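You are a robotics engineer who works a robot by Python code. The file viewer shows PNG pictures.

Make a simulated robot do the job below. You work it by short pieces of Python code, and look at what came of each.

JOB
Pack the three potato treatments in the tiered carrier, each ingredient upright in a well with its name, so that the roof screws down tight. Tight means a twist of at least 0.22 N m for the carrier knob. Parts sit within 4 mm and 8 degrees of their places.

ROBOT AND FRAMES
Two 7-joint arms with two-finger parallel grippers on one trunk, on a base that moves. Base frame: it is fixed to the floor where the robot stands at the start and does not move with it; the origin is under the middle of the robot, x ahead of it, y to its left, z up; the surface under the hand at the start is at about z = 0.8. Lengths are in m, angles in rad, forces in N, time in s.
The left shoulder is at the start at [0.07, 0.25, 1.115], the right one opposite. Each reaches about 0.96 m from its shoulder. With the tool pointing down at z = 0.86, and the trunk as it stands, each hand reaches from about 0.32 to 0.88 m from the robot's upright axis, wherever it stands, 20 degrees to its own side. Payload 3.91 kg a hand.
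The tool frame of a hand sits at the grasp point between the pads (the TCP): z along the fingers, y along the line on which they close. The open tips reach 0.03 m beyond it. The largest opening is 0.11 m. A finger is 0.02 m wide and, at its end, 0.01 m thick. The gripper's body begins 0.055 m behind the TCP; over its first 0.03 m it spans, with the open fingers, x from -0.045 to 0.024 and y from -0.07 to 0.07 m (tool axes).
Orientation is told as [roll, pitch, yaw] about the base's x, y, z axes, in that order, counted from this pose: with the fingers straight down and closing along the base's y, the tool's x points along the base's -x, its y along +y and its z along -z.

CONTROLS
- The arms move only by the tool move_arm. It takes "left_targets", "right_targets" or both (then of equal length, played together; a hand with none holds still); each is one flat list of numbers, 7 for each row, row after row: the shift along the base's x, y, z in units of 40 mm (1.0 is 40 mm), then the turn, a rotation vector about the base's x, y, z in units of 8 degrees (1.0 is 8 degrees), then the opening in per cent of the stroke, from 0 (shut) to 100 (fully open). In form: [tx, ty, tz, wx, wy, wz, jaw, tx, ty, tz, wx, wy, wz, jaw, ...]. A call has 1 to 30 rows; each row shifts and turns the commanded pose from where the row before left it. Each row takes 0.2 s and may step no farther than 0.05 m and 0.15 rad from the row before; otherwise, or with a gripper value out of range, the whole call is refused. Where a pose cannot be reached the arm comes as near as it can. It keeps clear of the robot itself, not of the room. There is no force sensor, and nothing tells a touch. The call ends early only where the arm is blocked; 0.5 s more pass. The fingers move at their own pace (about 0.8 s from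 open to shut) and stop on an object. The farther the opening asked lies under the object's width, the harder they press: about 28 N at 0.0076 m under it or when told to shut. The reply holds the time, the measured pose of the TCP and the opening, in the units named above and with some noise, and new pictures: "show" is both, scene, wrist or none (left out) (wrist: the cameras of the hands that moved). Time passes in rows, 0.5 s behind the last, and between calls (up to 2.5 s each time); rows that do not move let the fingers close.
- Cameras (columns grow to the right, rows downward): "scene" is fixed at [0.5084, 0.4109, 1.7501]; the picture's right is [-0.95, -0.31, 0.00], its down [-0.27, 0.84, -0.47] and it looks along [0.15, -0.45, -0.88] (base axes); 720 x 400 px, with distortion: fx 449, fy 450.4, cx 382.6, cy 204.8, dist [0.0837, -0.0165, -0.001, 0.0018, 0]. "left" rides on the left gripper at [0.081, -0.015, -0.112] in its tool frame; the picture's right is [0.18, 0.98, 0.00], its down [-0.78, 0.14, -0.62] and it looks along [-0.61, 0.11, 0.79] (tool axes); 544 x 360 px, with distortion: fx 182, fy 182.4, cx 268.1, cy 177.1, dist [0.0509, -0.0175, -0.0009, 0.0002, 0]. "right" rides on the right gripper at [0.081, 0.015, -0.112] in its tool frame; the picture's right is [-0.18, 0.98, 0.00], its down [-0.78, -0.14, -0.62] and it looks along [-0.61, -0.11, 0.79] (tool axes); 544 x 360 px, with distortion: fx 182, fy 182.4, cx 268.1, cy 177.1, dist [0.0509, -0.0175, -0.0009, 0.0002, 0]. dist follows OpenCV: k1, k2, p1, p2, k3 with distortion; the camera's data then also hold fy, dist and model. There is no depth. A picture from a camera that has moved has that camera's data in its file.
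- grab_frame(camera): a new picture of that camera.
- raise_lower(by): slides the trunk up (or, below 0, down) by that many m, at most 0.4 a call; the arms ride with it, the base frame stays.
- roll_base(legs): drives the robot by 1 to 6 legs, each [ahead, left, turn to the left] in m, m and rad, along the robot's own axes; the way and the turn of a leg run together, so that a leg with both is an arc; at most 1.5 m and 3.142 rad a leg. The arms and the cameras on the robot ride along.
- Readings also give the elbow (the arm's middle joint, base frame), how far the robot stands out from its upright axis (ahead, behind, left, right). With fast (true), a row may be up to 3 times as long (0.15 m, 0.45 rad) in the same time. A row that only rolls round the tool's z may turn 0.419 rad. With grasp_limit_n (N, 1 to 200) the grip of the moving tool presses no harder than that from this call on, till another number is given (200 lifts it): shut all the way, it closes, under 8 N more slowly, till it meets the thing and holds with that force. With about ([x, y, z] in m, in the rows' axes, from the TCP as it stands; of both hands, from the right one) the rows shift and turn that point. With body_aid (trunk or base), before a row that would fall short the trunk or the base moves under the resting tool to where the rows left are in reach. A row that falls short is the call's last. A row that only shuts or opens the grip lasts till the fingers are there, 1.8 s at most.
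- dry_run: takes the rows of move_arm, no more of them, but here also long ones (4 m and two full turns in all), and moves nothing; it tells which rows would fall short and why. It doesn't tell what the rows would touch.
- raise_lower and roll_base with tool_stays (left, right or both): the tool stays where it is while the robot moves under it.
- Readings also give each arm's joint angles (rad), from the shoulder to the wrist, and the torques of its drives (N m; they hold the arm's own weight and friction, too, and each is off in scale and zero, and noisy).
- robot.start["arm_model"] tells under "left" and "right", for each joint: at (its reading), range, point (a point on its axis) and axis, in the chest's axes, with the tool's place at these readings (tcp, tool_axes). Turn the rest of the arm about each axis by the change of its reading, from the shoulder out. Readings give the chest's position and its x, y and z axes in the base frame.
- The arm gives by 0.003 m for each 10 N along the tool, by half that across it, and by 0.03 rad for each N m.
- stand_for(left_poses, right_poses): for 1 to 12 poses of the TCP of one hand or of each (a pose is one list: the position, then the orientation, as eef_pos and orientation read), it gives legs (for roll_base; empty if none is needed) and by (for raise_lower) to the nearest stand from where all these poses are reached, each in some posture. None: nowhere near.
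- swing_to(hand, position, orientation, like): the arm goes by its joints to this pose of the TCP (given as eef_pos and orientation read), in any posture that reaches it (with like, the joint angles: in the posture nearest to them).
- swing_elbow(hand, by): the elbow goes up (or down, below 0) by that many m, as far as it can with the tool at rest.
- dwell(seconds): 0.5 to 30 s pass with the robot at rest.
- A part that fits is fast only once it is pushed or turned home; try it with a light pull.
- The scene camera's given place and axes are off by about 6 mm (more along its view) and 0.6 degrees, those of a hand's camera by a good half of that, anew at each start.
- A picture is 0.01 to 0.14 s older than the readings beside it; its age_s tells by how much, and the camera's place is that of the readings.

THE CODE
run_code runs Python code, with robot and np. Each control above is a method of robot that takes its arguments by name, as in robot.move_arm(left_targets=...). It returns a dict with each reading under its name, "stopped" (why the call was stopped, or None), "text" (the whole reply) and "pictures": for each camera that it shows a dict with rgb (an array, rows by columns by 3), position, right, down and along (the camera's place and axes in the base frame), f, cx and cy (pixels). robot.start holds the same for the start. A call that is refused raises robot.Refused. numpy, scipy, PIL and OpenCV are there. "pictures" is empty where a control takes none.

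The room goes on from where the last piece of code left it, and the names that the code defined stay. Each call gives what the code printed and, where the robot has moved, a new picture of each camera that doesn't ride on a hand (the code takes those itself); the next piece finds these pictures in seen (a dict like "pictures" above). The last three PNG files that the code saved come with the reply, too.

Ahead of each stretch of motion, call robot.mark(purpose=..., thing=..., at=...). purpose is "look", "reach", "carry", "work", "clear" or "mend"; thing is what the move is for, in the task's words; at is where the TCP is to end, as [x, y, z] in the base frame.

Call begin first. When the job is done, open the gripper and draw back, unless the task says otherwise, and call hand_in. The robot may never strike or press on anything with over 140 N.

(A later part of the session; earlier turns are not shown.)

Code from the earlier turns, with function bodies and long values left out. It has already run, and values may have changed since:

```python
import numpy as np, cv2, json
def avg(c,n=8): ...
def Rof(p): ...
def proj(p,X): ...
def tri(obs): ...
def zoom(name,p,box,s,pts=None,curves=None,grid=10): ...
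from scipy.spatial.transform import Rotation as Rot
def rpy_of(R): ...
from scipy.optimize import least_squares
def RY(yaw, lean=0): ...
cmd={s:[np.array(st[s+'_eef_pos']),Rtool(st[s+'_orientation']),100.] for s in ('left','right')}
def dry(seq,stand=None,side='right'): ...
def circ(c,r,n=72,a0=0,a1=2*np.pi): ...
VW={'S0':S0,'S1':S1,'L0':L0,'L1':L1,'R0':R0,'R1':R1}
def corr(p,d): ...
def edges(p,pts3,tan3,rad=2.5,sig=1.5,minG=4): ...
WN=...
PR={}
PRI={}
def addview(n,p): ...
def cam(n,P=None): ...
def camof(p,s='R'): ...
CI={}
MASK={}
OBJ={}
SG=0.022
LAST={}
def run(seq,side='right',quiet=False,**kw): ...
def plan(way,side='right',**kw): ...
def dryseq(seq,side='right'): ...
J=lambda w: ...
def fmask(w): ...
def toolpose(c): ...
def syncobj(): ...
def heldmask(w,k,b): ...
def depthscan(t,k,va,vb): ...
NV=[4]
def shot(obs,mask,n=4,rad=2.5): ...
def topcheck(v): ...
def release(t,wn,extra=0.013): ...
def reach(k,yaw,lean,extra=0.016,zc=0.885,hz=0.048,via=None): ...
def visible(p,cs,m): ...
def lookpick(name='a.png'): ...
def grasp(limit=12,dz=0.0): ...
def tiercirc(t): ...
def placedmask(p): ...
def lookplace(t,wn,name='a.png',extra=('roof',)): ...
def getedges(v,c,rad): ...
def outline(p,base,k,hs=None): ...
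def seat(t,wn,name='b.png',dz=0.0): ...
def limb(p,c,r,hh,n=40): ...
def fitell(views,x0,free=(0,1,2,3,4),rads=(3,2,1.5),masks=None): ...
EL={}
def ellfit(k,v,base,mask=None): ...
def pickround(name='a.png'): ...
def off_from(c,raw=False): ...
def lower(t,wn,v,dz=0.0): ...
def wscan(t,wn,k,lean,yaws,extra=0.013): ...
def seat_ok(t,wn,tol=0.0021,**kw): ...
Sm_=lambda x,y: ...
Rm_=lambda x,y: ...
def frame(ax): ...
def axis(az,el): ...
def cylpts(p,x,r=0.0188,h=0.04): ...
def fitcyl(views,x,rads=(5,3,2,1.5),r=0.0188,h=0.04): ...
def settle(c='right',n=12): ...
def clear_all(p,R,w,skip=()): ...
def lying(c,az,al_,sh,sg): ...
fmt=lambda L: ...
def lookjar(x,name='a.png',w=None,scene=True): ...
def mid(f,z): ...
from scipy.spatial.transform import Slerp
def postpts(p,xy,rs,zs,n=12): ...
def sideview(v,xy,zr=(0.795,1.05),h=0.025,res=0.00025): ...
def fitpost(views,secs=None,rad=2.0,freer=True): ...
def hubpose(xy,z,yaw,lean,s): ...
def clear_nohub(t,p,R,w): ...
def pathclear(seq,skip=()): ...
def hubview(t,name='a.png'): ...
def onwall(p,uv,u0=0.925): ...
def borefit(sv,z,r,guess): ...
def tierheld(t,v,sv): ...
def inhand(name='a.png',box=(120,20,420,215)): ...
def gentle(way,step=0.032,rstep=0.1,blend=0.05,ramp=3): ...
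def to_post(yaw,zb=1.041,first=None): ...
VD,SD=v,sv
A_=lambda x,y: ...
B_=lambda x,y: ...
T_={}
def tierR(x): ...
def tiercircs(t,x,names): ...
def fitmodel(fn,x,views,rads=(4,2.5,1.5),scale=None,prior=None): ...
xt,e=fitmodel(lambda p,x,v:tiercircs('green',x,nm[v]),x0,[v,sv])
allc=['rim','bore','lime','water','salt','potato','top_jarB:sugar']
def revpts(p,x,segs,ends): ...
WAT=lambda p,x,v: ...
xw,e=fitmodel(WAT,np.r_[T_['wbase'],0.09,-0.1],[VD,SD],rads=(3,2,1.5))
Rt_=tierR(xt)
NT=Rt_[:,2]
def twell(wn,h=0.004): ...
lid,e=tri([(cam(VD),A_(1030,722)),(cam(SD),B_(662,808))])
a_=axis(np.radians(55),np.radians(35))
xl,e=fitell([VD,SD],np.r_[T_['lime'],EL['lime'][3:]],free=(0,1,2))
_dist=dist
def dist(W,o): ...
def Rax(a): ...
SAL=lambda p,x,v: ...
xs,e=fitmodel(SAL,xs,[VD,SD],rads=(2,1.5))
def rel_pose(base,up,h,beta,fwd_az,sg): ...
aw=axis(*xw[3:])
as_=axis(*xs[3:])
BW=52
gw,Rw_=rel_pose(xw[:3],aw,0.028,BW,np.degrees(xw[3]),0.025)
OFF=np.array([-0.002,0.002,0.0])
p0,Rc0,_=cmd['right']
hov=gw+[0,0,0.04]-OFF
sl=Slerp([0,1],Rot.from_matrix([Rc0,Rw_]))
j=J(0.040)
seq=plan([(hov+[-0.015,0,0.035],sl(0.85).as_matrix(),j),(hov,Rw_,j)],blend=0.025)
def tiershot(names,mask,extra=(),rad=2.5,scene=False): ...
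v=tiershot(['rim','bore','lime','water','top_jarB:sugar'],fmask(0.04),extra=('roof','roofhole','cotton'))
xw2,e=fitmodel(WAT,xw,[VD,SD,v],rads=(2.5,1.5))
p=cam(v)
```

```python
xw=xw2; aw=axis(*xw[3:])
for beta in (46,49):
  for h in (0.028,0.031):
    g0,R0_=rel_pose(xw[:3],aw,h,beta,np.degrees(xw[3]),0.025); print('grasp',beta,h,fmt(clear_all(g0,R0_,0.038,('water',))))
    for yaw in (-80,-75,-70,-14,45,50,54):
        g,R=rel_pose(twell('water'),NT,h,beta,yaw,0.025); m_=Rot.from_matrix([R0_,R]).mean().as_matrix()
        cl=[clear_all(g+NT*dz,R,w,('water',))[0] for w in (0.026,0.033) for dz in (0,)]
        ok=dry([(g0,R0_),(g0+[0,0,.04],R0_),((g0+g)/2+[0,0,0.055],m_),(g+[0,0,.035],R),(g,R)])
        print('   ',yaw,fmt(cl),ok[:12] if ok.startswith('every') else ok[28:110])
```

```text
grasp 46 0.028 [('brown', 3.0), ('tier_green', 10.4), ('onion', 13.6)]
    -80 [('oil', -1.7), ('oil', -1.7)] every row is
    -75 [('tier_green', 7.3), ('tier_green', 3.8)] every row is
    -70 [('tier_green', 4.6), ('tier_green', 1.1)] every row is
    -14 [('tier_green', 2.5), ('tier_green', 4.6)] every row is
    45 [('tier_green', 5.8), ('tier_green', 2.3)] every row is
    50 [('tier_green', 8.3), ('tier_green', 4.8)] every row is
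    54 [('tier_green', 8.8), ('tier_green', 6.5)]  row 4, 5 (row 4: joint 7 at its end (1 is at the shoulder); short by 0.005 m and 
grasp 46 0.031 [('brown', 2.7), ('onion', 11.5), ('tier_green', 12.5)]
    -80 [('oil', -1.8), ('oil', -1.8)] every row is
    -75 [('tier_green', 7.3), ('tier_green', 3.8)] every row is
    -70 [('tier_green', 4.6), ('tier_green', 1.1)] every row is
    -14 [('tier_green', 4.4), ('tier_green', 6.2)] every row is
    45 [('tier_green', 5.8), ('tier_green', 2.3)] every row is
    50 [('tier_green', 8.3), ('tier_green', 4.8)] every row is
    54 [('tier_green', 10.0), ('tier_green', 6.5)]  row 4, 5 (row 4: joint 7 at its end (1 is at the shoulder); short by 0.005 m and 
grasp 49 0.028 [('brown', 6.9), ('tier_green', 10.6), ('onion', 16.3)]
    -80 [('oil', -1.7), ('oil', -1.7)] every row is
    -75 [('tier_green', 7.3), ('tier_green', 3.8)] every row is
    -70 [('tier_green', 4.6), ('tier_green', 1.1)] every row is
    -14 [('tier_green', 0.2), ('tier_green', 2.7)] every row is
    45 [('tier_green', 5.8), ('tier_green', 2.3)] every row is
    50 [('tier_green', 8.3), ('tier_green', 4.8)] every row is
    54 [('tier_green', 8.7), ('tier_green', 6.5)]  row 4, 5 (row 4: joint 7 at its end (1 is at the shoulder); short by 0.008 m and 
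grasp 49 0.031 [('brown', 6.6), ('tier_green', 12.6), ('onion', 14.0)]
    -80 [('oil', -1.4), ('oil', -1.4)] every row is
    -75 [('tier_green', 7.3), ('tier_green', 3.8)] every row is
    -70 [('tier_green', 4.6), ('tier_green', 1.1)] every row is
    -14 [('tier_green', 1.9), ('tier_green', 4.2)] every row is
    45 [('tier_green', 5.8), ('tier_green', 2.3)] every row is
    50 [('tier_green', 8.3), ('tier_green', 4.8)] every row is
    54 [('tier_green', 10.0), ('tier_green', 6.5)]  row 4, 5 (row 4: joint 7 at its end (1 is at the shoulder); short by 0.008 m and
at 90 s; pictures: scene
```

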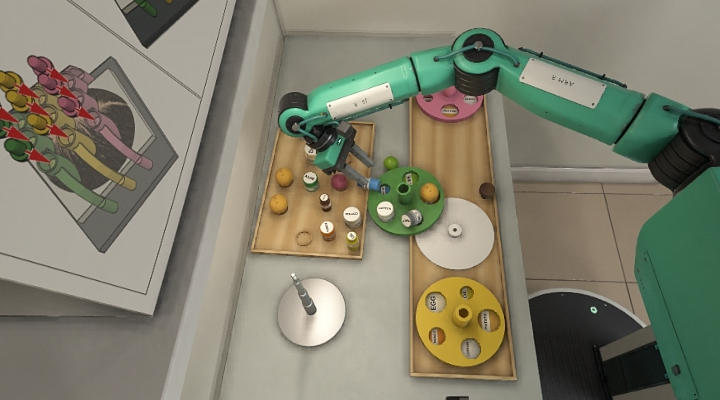

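```python
BW=49.5; gw,Rw_=rel_pose(xw[:3],aw,0.0285,BW,np.degrees(xw[3]),0.0248)
off=0.5*off_from(cam(v),True)+0.5*np.array([-0.0025,0.0012,0.0005]); p0=cmd['right'][0]; d=gw-off-p0; j=J(0.039)
run([(p0+d*[1,1,.25],Rw_,j),(p0+d*[1,1,.6],Rw_,j),(p0+d*[1,1,.88],Rw_,j),(p0+d,Rw_,j),(p0+d,Rw_,0)],grasp_limit_n=22)
v=tiershot(['rim','bore','lime','top_jarB:sugar'],fmask(0.026),extra=('cotton',))
sv='S%d'%NV[0]; addview(sv,avg('scene',5))
xw3,e=fitmodel(WAT,xw,[v],rads=(3,2,1.5),prior=(xw,np.array([.002,.003,.0005,.05,.02]))); print('water',xw3[:3],np.degrees(xw3[3:]),e)
p=cam(v); tp,tR=toolpose(p); bt=(xw3[:3]-tp)@tR; upt=axis(*xw3[3:])@tR; print(bt,upt)
zoom('a.png',p,(190,70,350,215),7,curves=[proj(p,WAT(p,xw3,0)[0]),proj(p,tiercircs('green',xt,allc)[0])])
```

```text
t 91.9 rows 5 pos [ 0.7321 -0.1016  0.845 ] err mm [-2.8  0.9  1.5] rot mrad [-4.  4. -1.] w 0.0261 q [1.538, 0.564, -1.99, 0.733, -0.923, 1.979, -2.684]
R33 n 159 [-0.0002  0.     -0.0004 -0.0007  0.0013 -0.0013] off [-0.0014  0.0002  0.0006]
water [ 0.6859 -0.1044  0.8281] [ 1.2713 -6.1712] 0.22
[ 0.022  -0.0003  0.0452] [-0.7746 -0.0138 -0.6323]
at 92 s; pictures: scene, a.png
```

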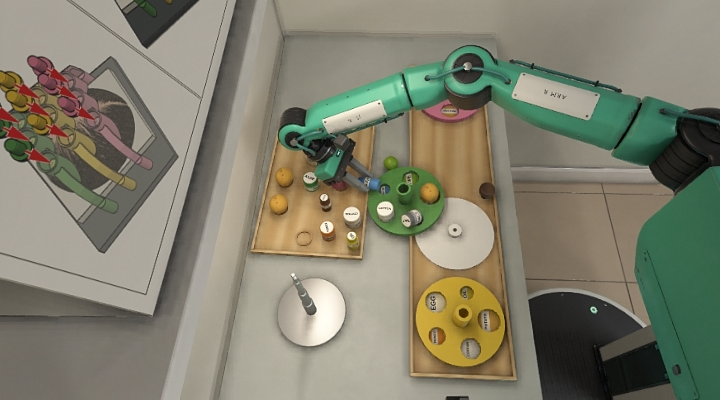

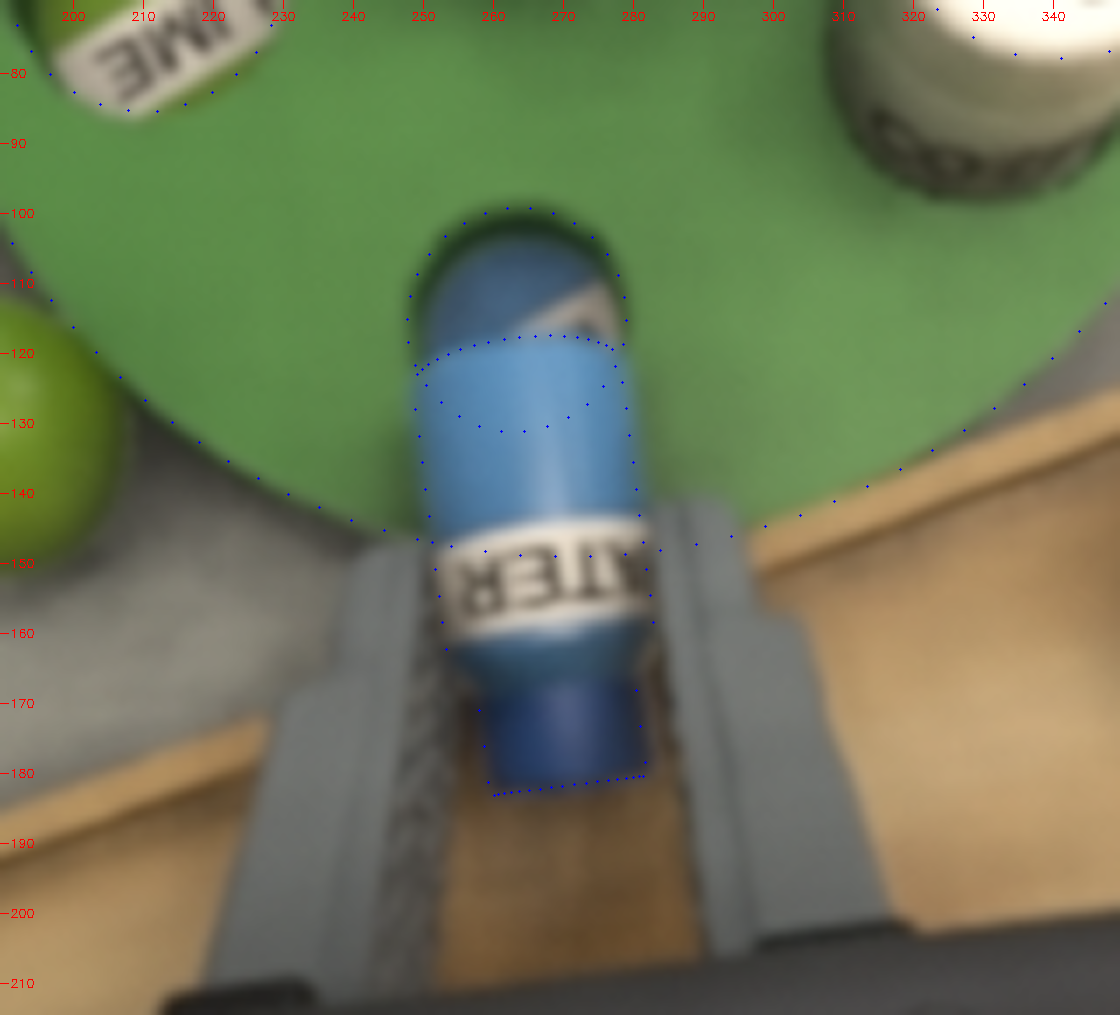

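```python
bt=np.array([0.0218,0,0.0445]); BW=50.2; upt=np.array([-np.sin(np.radians(BW)),0,-np.cos(np.radians(BW))])
_,Rp=rel_pose(twell('water'),NT,0.03,BW,48,0.025); print(Rp@upt,NT)
p0,Rc0,_=cmd['right']; ct=bt+0.026*upt; C0=p0+Rc0@ct; Bh=twell('water')+NT*0.0205; C1=Bh+NT*0.026-OFF
def interp(f,fy):
    yaw=2.3+(48-2.3)*fy; lean=-45+(45+43.6)*f; R=RY(yaw,lean); Rf=RY(48,43.6)
    return Rot.from_rotvec(Rot.from_matrix(Rp@Rf.T).as_rotvec()*f).as_matrix()@R
way=[(p0+[0.002,0,0.025],Rc0,0)]
for f,fy,fx,z in ((0.2,0.05,0.1,0.875),(0.5,0.35,0.45,0.885),(0.8,0.75,0.85,0.885),(1,1,1,0.872)):
    R=interp(f,fy); C=C0+(C1-C0)*fx; C[2]=z
    if f==1: C=C1+NT*0.016
    way.append((C-R@ct,R,0))
way.append((C1-Rp@ct,Rp,0))
seq=plan(way,step=0.02,rstep=0.135,blend=0.012)
def rodclear(p_,R_,bt,upt,r,h,skip):
    e1=np.cross(upt,[0,1,0]); a=np.linspace(0,6.28,16); X=np.vstack([bt+upt*t+r*(np.outer(np.cos(a),e1)+np.outer(np.sin(a),[0,1,0])) for t in np.linspace(0,h,6)])@R_.T+p_
    return min((round(dist(X,o)*1000),k[:6]) for k,o in OBJ.items() if k not in skip)
d_=dryseq(seq); print(len(seq),d_); print([clear_all(p_+OFF,R_,0.026,('water',))[0] for p_,R_,_ in seq]); print([rodclear(p_+OFF,R_,bt,upt,.013,.052,('water',)) for p_,R_,_ in seq])
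```

```text
[0.1263 0.0412 0.9911] [0.1263 0.0412 0.9911]
17 every row is in reach
[('brown', np.float64(15.6)), ('tier_green', np.float64(31.8)), ('tier_green', np.float64(42.1)), ('jarB', np.float64(49.9)), ('jarB', np.float64(49.9)), ('jarB', np.float64(49.4)), ('jarB', np.float64(48.8)), ('tier_green', np.float64(45.1)), ('tier_green', np.float64(41.5)), ('tier_green', np.float64(37.7)), ('tier_green', np.float64(33.7)), ('tier_green', np.float64(30.1)), ('tier_green', np.float64(26.6)), ('tier_green', np.float64(22.7)), ('tier_green', np.float64(18.9)), ('tier_green', np.float64(10.4)), ('tier_green', np.float64(7.5))]
[(8, 'tier_g'), (25, 'tier_g'), (31, 'onion'), (38, 'tier_g'), (39, 'tier_g'), (36, 'tier_g'), (34, 'tier_g'), (32, 'tier_g'), (30, 'tier_g'), (29, 'tier_g'), (28, 'tier_g'), (28, 'tier_g'), (28, 'tier_g'), (28, 'tier_g'), (29, 'tier_g'), (19, 'tier_g'), (12, 'tier_g')]
at 92 s; pictures: scene
```

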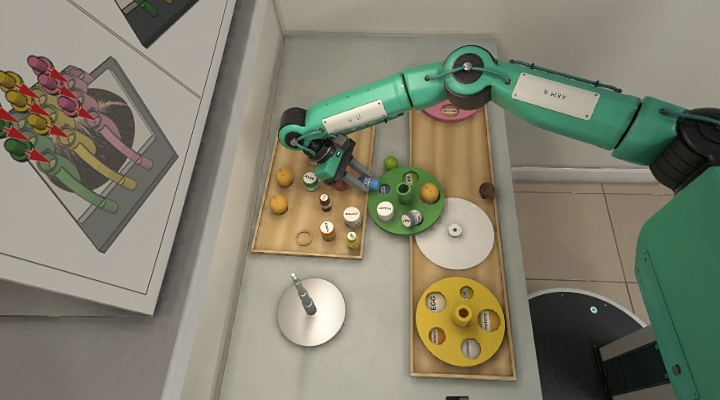

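```python
robot.mark(purpose='mend',thing='water',at=[float(x) for x in seq[-1][0]-NT*0.0205])
run(seq)
def rodstate(v,sv,model,bt,upt,name='a.png',name2='b.png',sbox=(360,160,440,230)):
    p=cam(v); tp,tR=toolpose(p); B=tp+tR@bt; a=tR@upt; x=np.r_[B,np.arctan2(a[1],a[0]),np.arcsin(a[2])]
    def fn(p,y,v_):
        aa=a+np.array([y[3],y[4],0]); aa/=np.linalg.norm(aa); return model(p,np.r_[y[:3],np.arctan2(aa[1],aa[0]),np.arcsin(aa[2])],v_)
    y0=np.r_[B,0,0]; y,e=fitmodel(fn,y0,[v,sv],rads=(2.5,1.5),prior=(y0,np.array([.002,.002,.002,.03,.03])))
    print('seen - model',np.round((y[:3]-B)*1000,1),'tilt',np.degrees(y[3:]),e)
    zoom(name,p,(170,80,370,225),7,curves=[proj(p,fn(p,y,v)[0]),proj(p,tiercircs('green',xt,allc)[0])])
    ps=cam(sv); zoom(name2,ps,sbox,12,curves=[proj(ps,fn(ps,y,sv)[0]),proj(ps,tiercircs('green',xt,allc)[0])])
    return y[:3],B
m=fmask(0.026); cv2.rectangle(m,(248,120),(288,200),1,-1)
v=tiershot(['rim','lime','water','top_jarB:sugar'],m,extra=('cotton','oil')); MASK[v]=fmask(0.018)
sv='S%d'%NV[0]; addview(sv,avg('scene',5))
Bs,Bm=rodstate(v,sv,WAT,bt,upt); print((Bs-twell('water'))@Rt_,(Bm-twell('water'))@Rt_)
```

```text
t 96.3 rows 17 pos [ 0.6665 -0.1182  0.8764] err mm [-3.1  1.4 -0.5] rot mrad [1. 0. 2.] w 0.0261 q [1.691, 1.375, -1.972, 2.002, -1.787, 0.543, -2.887]
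R34 n 145 [-0.0006 -0.     -0.0002 -0.0004  0.0004  0.0004] off [-0.0014  0.0013 -0.0002]
seen - model [-0.8 -0.9  0.3] tilt [0.3246 0.0138] 0.26
[0.0008 0.0015 0.0204] [-0.0003  0.001   0.0203]
at 96 s; pictures: scene, a.png, b.png
```

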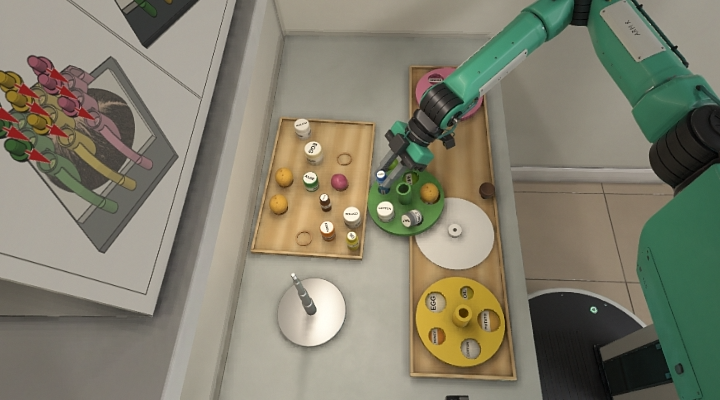

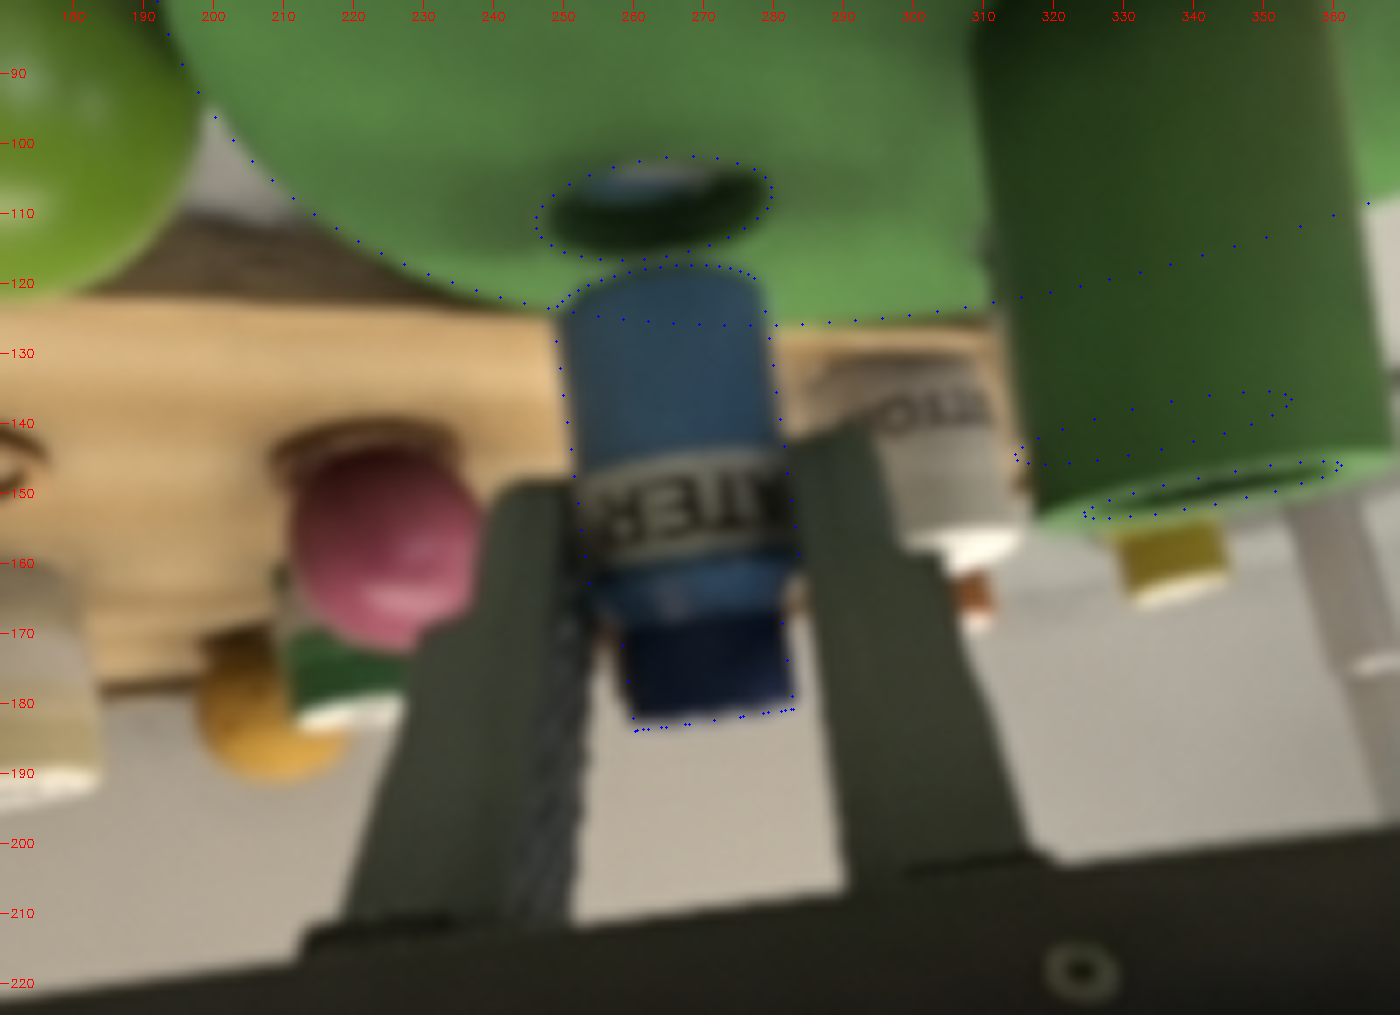

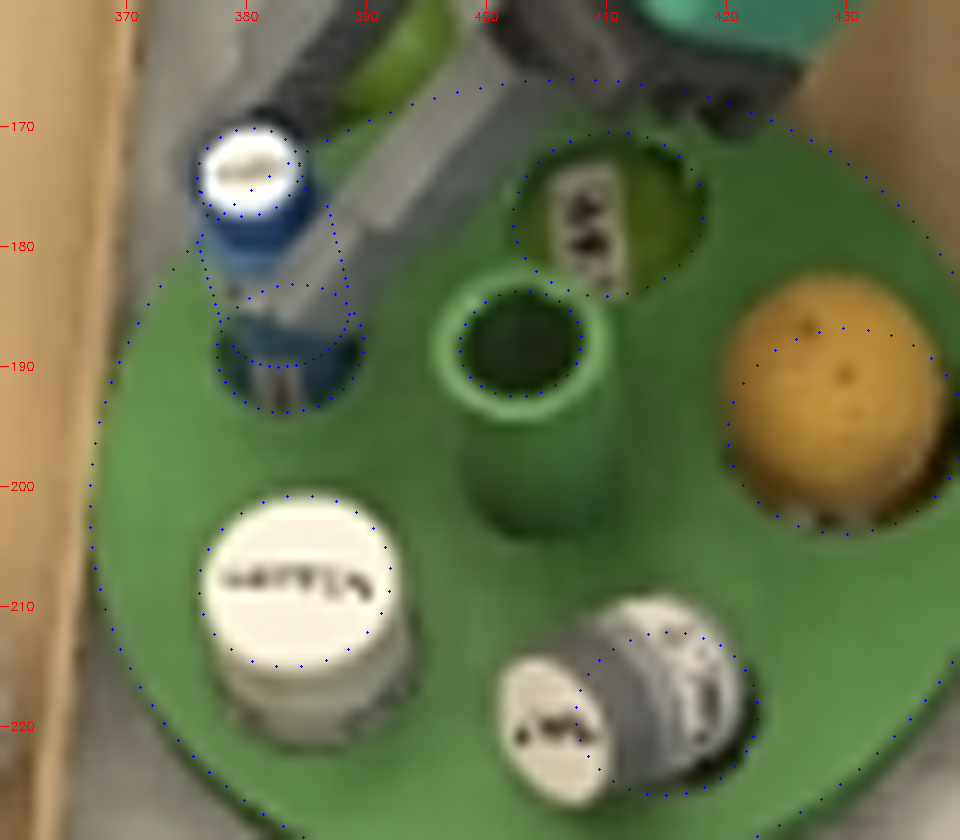

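```python
Be=0.7*Bs+0.3*Bm; d=twell('water')-Be; dn=NT*(d@NT); dl=d-dn; p0,Rc0,_=cmd['right']
run([(p0+dl+dn*f,Rc0,0) for f in (0.3,0.65,0.9,1.0)])
v=tiershot(['rim','lime','top_jarB:sugar'],m,extra=('cotton','oil')); MASK[v]=fmask(0.018)
sv='S%d'%NV[0]; addview(sv,avg('scene',5))
Bs,Bm=rodstate(v,sv,lambda p,x,v:revpts(p,x,[(0.011,0.033,.013),(0.041,0.05,.0098)],[(0.0516,.0098,1)]),bt,upt); print((Bs-twell('water'))@Rt_,(Bm-twell('water'))@Rt_)
```

```text
t 97.6 rows 4 pos [ 0.6649 -0.1162  0.8563] err mm [-2.1  2.7 -0.3] rot mrad [3. 1. 3.] w 0.0261 q [1.649, 1.361, -1.983, 1.993, -1.84, 0.499, -2.852]
R35 n 74 [-0.0004  0.0003  0.0003 -0.0004  0.0003  0.0003] off [-0.0005  0.0017  0.0005]
seen - model [-0.8 -0.6 -0.6] tilt [ 0.3725 -0.507 ] 0.23
[-0.0007 -0.0003  0.0001] [-0.0016 -0.0006  0.0008]
at 98 s; pictures: scene, a.png, b.png
```

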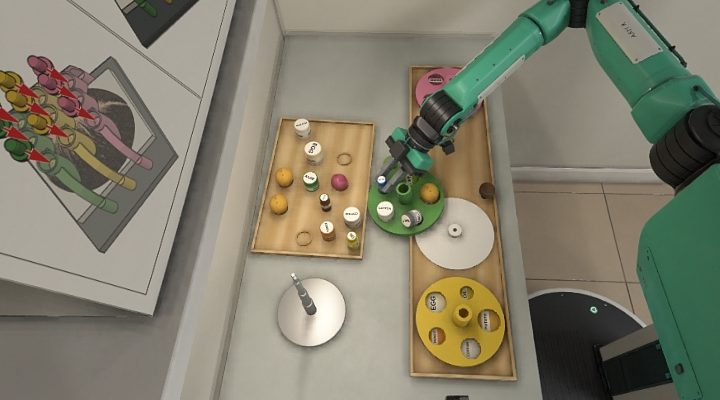

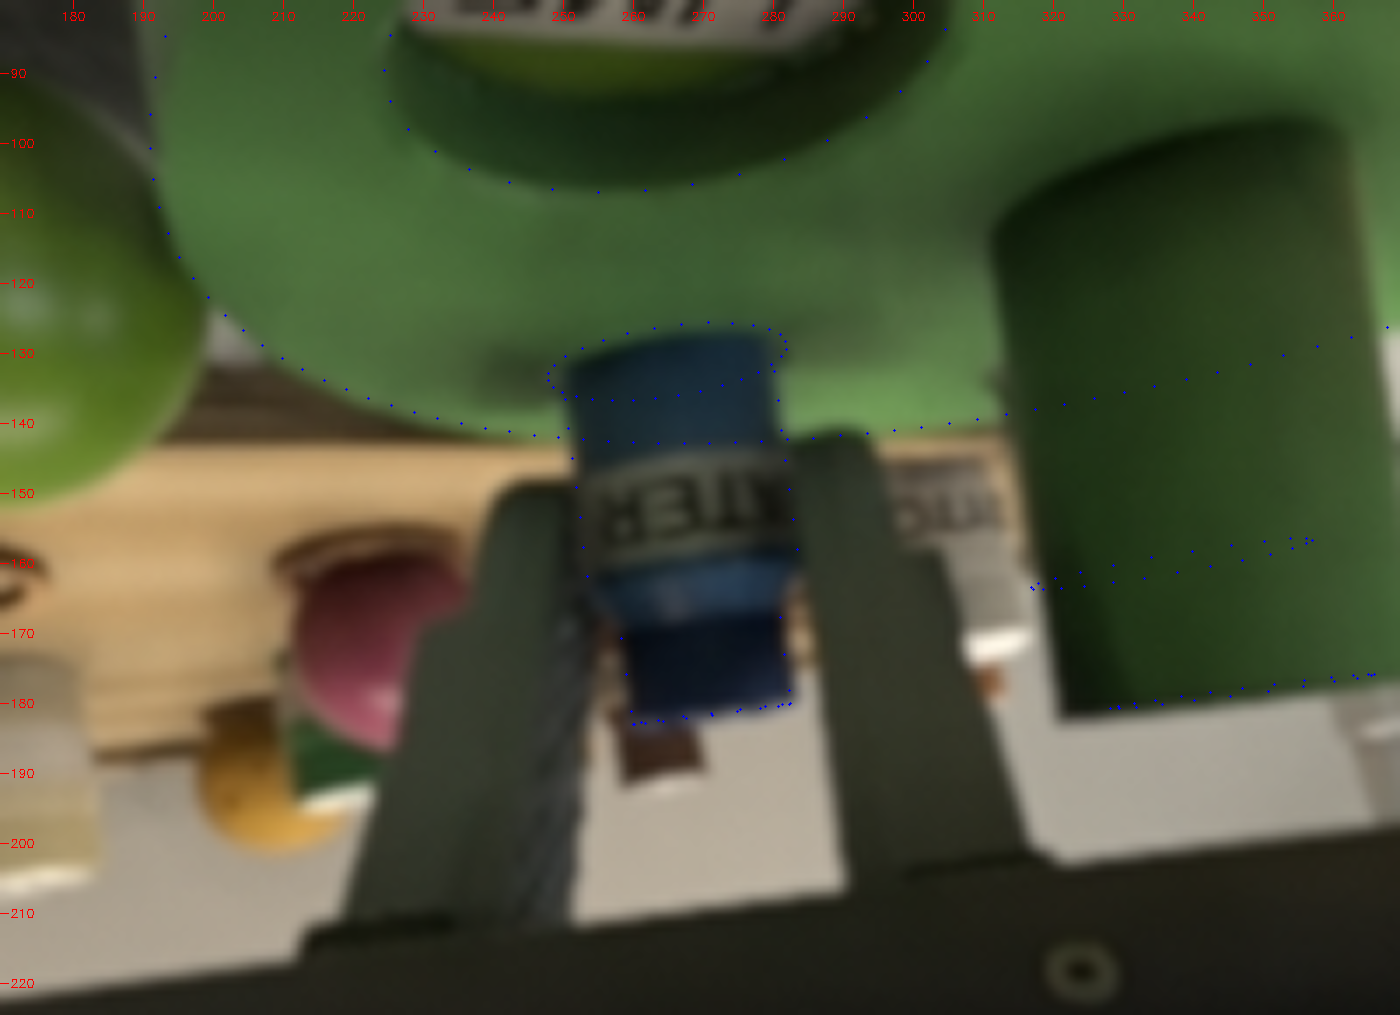

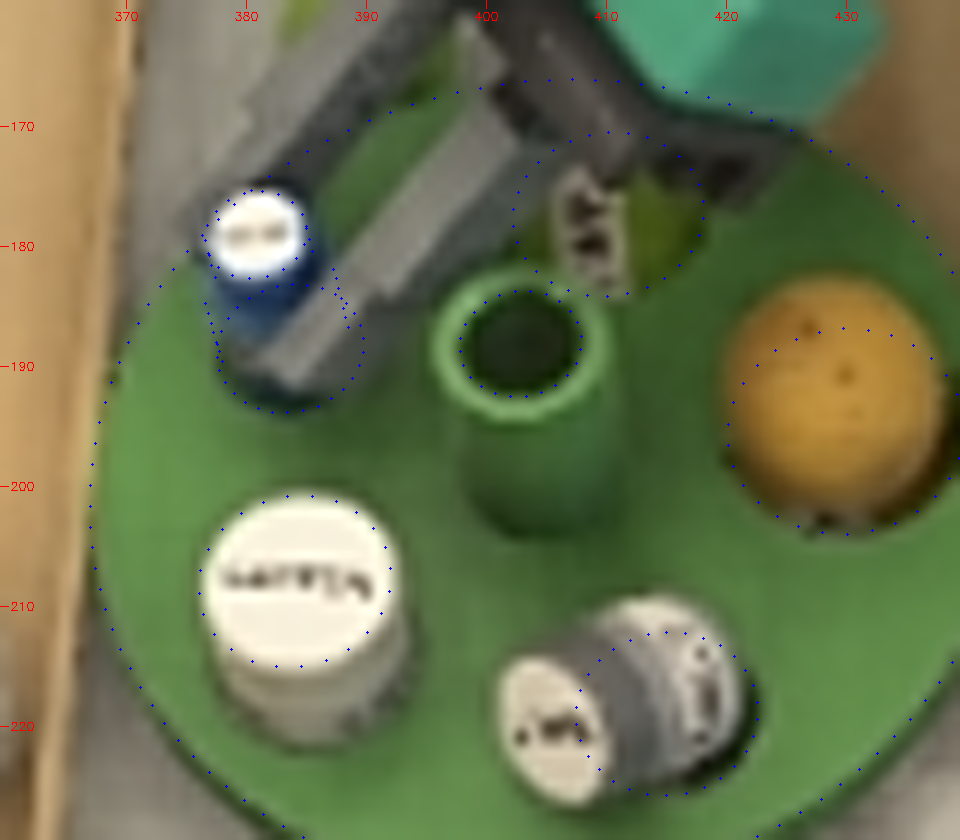

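```python
p0,Rc0,_=cmd['right']
robot.mark(purpose='clear',thing='water',at=[float(x) for x in p0])
run([(p0,Rc0,J(0.0345))],quiet=True)
OBJ['water'].update(p=twell('water'),R=Rt_)
Rl=RY(-50,0); gl=xl[:3]+[0,0,0.002]-SG*Rl[:,2]; print(fmt(clear_all(gl,Rl,0.05,('lime',))))
hov=gl+[0,0,0.055]-OFF; sl=Slerp([0,1],Rot.from_matrix([Rc0,Rl])); j0=J(0.0345); j=J(0.05)
way=[(p0+NT*0.035-0.012*Rc0[:,2],Rc0,j0),(np.r_[0.5*(p0[:2]+hov[:2]),0.922],sl(0.45).as_matrix(),j),(hov+[0,0,0.012],sl(0.92).as_matrix(),j),(hov,Rl,j)]
seq=plan(way,rstep=0.14,blend=0.015); d_=dryseq(seq); print(len(seq),d_,pathclear([(p_+OFF,R_,j_) for p_,R_,j_ in seq])); assert d_.startswith('every')
robot.mark(purpose='mend',thing='fallen lime',at=[float(x) for x in gl])
run(seq)
v=tiershot(['rim','bore','lime','top_water:water','top_jarB:sugar'],fmask(0.05)); p=cam(v)
x,e=fitell([v],xl,free=(0,1)); print(x,xl,e)
zoom('a.png',p,(100,0,440,225),4.5,curves=[proj(p,limb(p,x[:3],*x[3:])[0]),proj(p,tiercircs('green',xt,allc+['top_water:water'])[0])])
```

```text
[('tier_green', 11.0), ('water', 37.6), ('onion', 75.5)]
16 every row is in reach [('tier_g', 2), ('tier_g', 10), ('tier_g', 15), ('tier_g', 22), ('water', 25), ('water', 28), ('water', 30), ('water', 32), ('water', 33), ('water', 33), ('water', 33), ('water', 34), ('water', 37), ('water', 41), ('lime', 36), ('lime', 33)]
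t 101.7 rows 16 pos [ 0.6801 -0.1794  0.8995] err mm [-3.1  2.2  2.7] rot mrad [-1.  2.  2.] w 0.0497 q [1.766, 1.159, -1.894, 1.723, -1.518, 1.417, -1.374]
R36 n 105 [-0.0006  0.0014  0.0006  0.0021  0.0003  0.0005] off [-0.001   0.0009  0.0022]
[ 0.6805 -0.1795  0.8178  0.0179  0.019 ] [ 0.6812 -0.1796  0.8178  0.0179  0.019 ] 0.18644993927143655
at 102 s; pictures: scene, a.png
```

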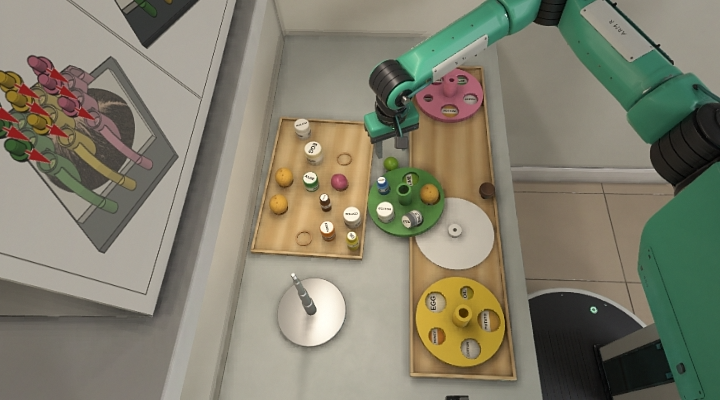

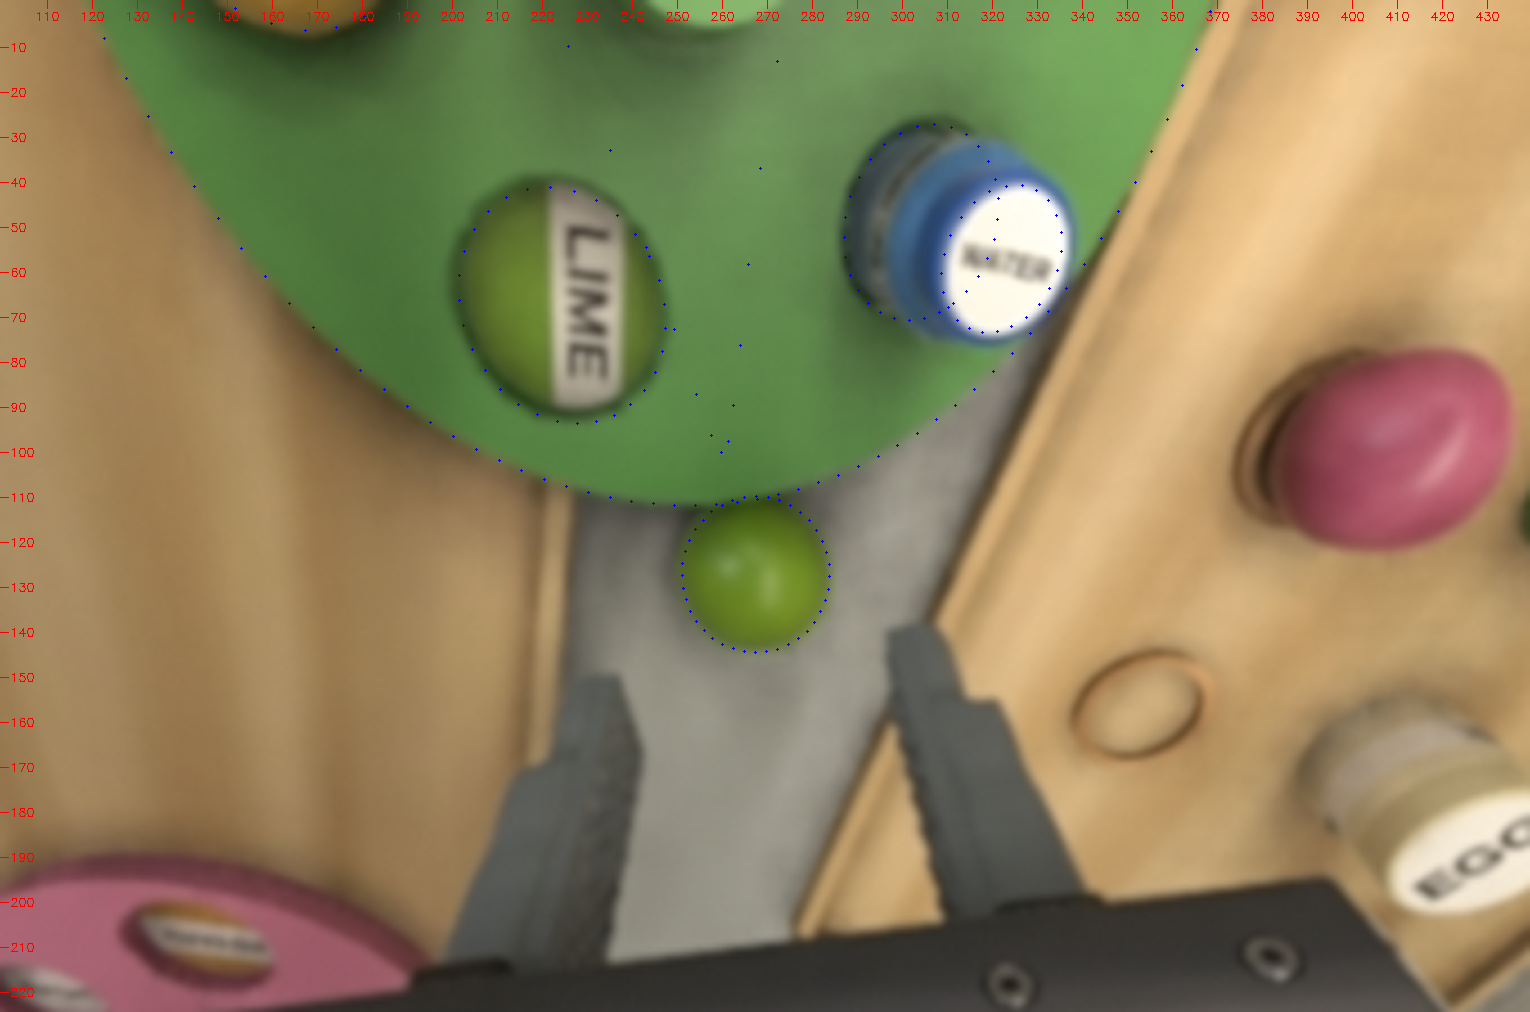

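```python
nm2={VD:['rim','bore','lime'],SD:['rim','bore','lime','water'],'R32':['rim','bore','lime'],'R33':['rim','lime'],v:['rim','lime','water']}
xt2,e=fitmodel(lambda p,x,v_:tiercircs('green',x,nm2[v_]),xt,list(nm2),rads=(2,1.5)); print(xt2-xt,e); xt=xt2; Rt_=tierR(xt); NT=Rt_[:,2]
gl=np.r_[0.5*(x[:2]+xl[:2]),xl[2]+0.002]-SG*Rl[:,2]
off=0.4*off_from(cam(v),True)+0.6*np.array([-0.0018,0.001,0.0012]); p0=cmd['right'][0]; d=gl-off-p0
run([(p0+d*[1,1,.25],Rl,j),(p0+d*[1,1,.6],Rl,j),(p0+d*[1,1,.88],Rl,j),(p0+d,Rl,j),(p0+d,Rl,0)],grasp_limit_n=18)
assert 0.033<LAST['right_gripper_width']<0.037
v=tiershot(['rim','lime','top_water:water'],fmask(0.035)); p=cam(v); tp,tR=toolpose(p)
x,e=fitell([v],xl,free=(0,1)); cl=(x[:3]-tp)@tR; print('lime centre in tool',cl,e); cl[1]=0
_,Rp=rel_pose(twell('lime'),NT,0,0,-55,0); Cw=twell('lime')+NT*0.0177
print(fmt(clear_all(Cw-Rp@cl,Rp,0.047,('lime',))))
p0=cmd['right'][0]; tgt=Cw+NT*0.02-Rp@cl-OFF
seq=plan([(p0+[0,0,0.048],Rl,0),(tgt+NT*0.018,Rp,0),(tgt,Rp,0)],step=0.025,blend=0.015); print(len(seq),[clear_all(p_+OFF,R_,0.035,('lime',))[0] for p_,R_,_ in seq])
robot.mark(purpose='mend',thing='lime',at=[float(x) for x in tgt-NT*0.02])
run(seq)
m=fmask(0.035); cv2.circle(m,(268,156),25,1,-1)
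v=tiershot(['rim','bore','lime','top_water:water'],m); p=cam(v); tp,tR=toolpose(p); print((tp+tR@cl-Cw)@Rt_)
zoom('a.png',p,(140,50,400,225),5,curves=[proj(p,limb(p,tp+tR@cl,*x[3:])[0]),proj(p,tiercircs('green',xt,['rim','bore','lime','top_water:water'])[0])])
```

```text
[-0.      0.     -0.0002  0.0015  0.0032  0.0015] 0.21
t 104.0 rows 5 pos [ 0.6812 -0.1782  0.8426] err mm [-1.1  2.3  2.4] rot mrad [0. 0. 5.] w 0.0356 q [1.703, 1.14, -1.955, 1.707, -1.555, 1.297, -1.368]
R37 n 80 [ 0.0002  0.0009  0.0004  0.0011 -0.0002  0.0001] off [-0.0005  0.0012  0.0042]
lime centre in tool [ 0.0008 -0.0001  0.0266] 0.24390810534249774
[('tier_green', 5.4), ('water', 17.7), ('pot3', 30.8)]
6 [('tier_green', np.float64(9.1)), ('tier_green', np.float64(25.4)), ('water', np.float64(31.3)), ('water', np.float64(26.2)), ('tier_green', np.float64(25.3)), ('tier_green', np.float64(25.2))]
t 105.6 rows 6 pos [ 0.629  -0.1475  0.8833] err mm [-2.3  2.7  2.1] rot mrad [-0.  2.  2.] w 0.0356 q [1.77, 1.114, -1.937, 1.808, -1.44, 1.468, -1.176]
R38 n 97 [ 0.0003  0.0009  0.0006  0.0014 -0.0005 -0.0009] off [-0.0005  0.0013  0.0018]
[-0.0008  0.0011  0.022 ]
at 106 s; pictures: scene, a.png
```

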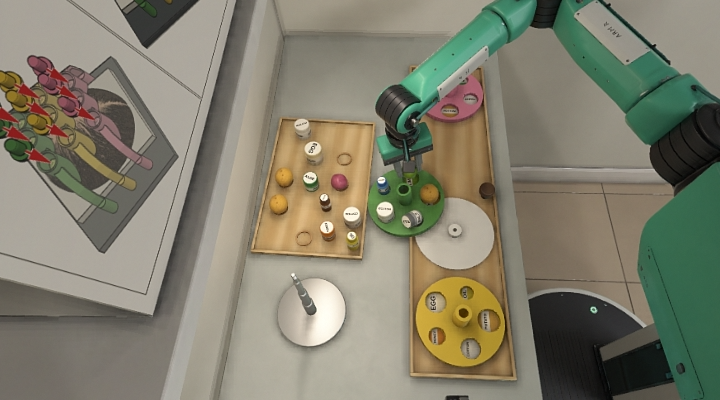

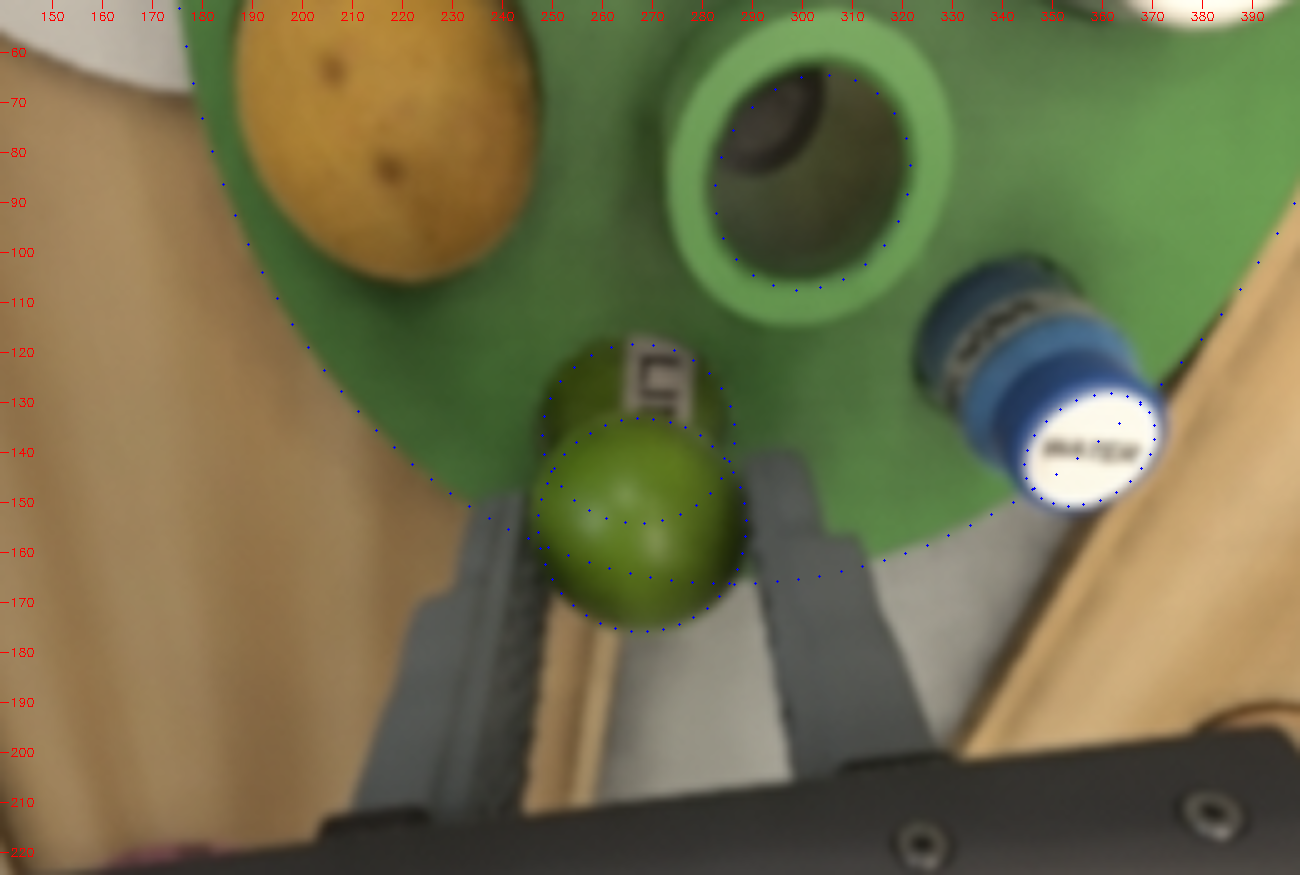

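```python
d=Cw+0.001*axis(np.radians(125),0)-(tp+tR@cl); dn=NT*(d@NT); dl=d-dn; p0,Rc0,_=cmd['right']
run([(p0+dl+dn*f,Rc0,0) for f in (0.35,0.75,1.0)])
v=tiershot(['rim','bore','top_water:water'],m); p=cam(v); tp,tR=toolpose(p); x,e=fitell([v],np.r_[tp+tR@cl,xl[3:]],free=(0,1),masks={v:fmask(0.035)}); dd=(x[:3]-Cw)@Rt_; print(dd)
assert np.hypot(*dd[:2])<0.003 and dd[2]<0.002
p0,Rc0,_=cmd['right']; robot.mark(purpose='clear',thing='lime',at=[float(x) for x in p0])
run([(p0,Rc0,J(0.047))],quiet=True)
OBJ['lime'].update(p=twell('lime'),placed=('green','lime'))
as_=axis(*xs[3:]); BS=48
gs,Rs=rel_pose(xs[:3],as_,0.024,BS,np.degrees(xs[3]),0.024); print(fmt(clear_all(gs,Rs,0.042,('salt',))))
for yaw in (0,20,45,55):
    g,R=rel_pose(twell('salt'),NT,0.024,BS,yaw,0.024); print(yaw,fmt(clear_all(g,R,0.042,('salt',))),dry([(p0+[0,0,.06],Rc0),(gs+[0,0,.05],Rs),(gs,Rs),(gs+[0,0,.03],Rs),(g+[0,0,.03],R),(g,R)])[:90])
hov=gs+[0,0,0.04]-OFF; sl=Slerp([0,1],Rot.from_matrix([Rc0,Rs])); j=J(0.043)
way=[(p0+NT*0.055,Rc0,J(0.047)),(np.r_[0.6*p0[:2]+0.4*hov[:2],0.932],sl(0.35).as_matrix(),j),(hov+[0,0,0.02],sl(0.92).as_matrix(),j),(hov,Rs,j)]
seq=plan(way,rstep=0.145,blend=0.015); d_=dryseq(seq); print(len(seq),d_,pathclear([(p_+OFF,R_,j_) for p_,R_,j_ in seq]))
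```

```text
t 106.7 rows 3 pos [ 0.6239 -0.1482  0.8608] err mm [-2.8  1.3  1.2] rot mrad [1. 0. 2.] w 0.0356 q [1.731, 1.115, -1.948, 1.819, -1.47, 1.426, -1.164]
R39 n 88 [ 0.0002  0.0015  0.0005  0.0015 -0.0004 -0.0011] off [-0.0016  0.0007  0.0012]
[ 0.0015 -0.002  -0.0009]
[('tier_green', 4.0), ('jarB', 5.5), ('roof', 19.0)]
0 [('tier_green', 4.0), ('pot3', 12.8), ('roof', 19.2)] every row is in reach
20 [('tier_green', 4.0), ('pot3', 6.3), ('roof', 19.9)] every row is in reach
45 [('tier_green', 4.0), ('pot3', 7.6), ('roof', 21.1)] every row is in reach
55 [('tier_green', 3.9), ('pot3', 11.2), ('jarB', 21.2)] every row is in reach
16 every row is in reach [('lime', 5), ('tier_g', 20), ('tier_g', 15), ('tier_g', 16), ('tier_g', 19), ('tier_g', 22), ('tier_g', 22), ('tier_g', 23), ('tier_g', 26), ('tier_g', 25), ('tier_g', 24), ('tier_g', 23), ('tier_g', 23), ('tier_g', 26), ('tier_g', 18), ('tier_g', 14)]
at 108 s; pictures: scene
```

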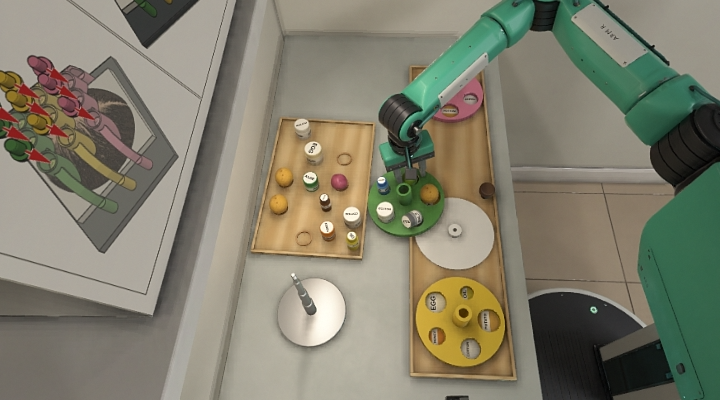

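```python
robot.mark(purpose='mend',thing='leaning salt jar',at=[float(x) for x in gs])
run(seq)
m=fmask(0.043); p=camof(robot.grab_frame(camera='right')['pictures']['right'])
v,o=shot(['roof','roofhole','oil','cotton'],m); p=cam(v); print(PR['v'+v],off_from(p,True))
sv='S%d'%NV[0]; addview(sv,avg('scene',6))
nm2={v:['rim','bore','salt','top_jarB:sugar'],sv:['rim','top_jarB:sugar']}
xt2,e=fitmodel(lambda p,x,v_:tiercircs('green',x,nm2[v_]),xt,list(nm2),rads=(2.5,1.5),prior=(xt,np.array([.002,.002,.0005,.005,.005,.03]))); print(xt2-xt,e)
xs2,e=fitmodel(SAL,xs,[VD,SD,v,'R32'][:3],rads=(2.5,1.5)); print('salt',xs2[:3],np.degrees(xs2[3:]),e)
zoom('a.png',p,(140,20,400,225),5.5,curves=[proj(p,SAL(p,xs2,0)[0]),proj(p,tiercircs('green',xt2,['rim','bore','salt','top_jarB:sugar'])[0])])
```

```text
t 111.3 rows 16 pos [ 0.5958 -0.026   0.9041] err mm [-2.1  3.4  1.5] rot mrad [ 2. -4. -1.] w 0.0425 q [1.724, 0.768, -1.854, 1.761, -1.386, 1.705, -2.815]
median px 0.302
median px 0.267
[ 0.     -0.0005 -0.0006 -0.0012 -0.0005  0.0001] [-0.0025  0.0028  0.0001]
[-0.001   0.0024 -0.0006  0.0051 -0.0072  0.002 ] 0.25
salt [ 0.5791 -0.0529  0.831 ] [57.2371 21.8254] 0.34
at 111 s; pictures: scene, a.png
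```

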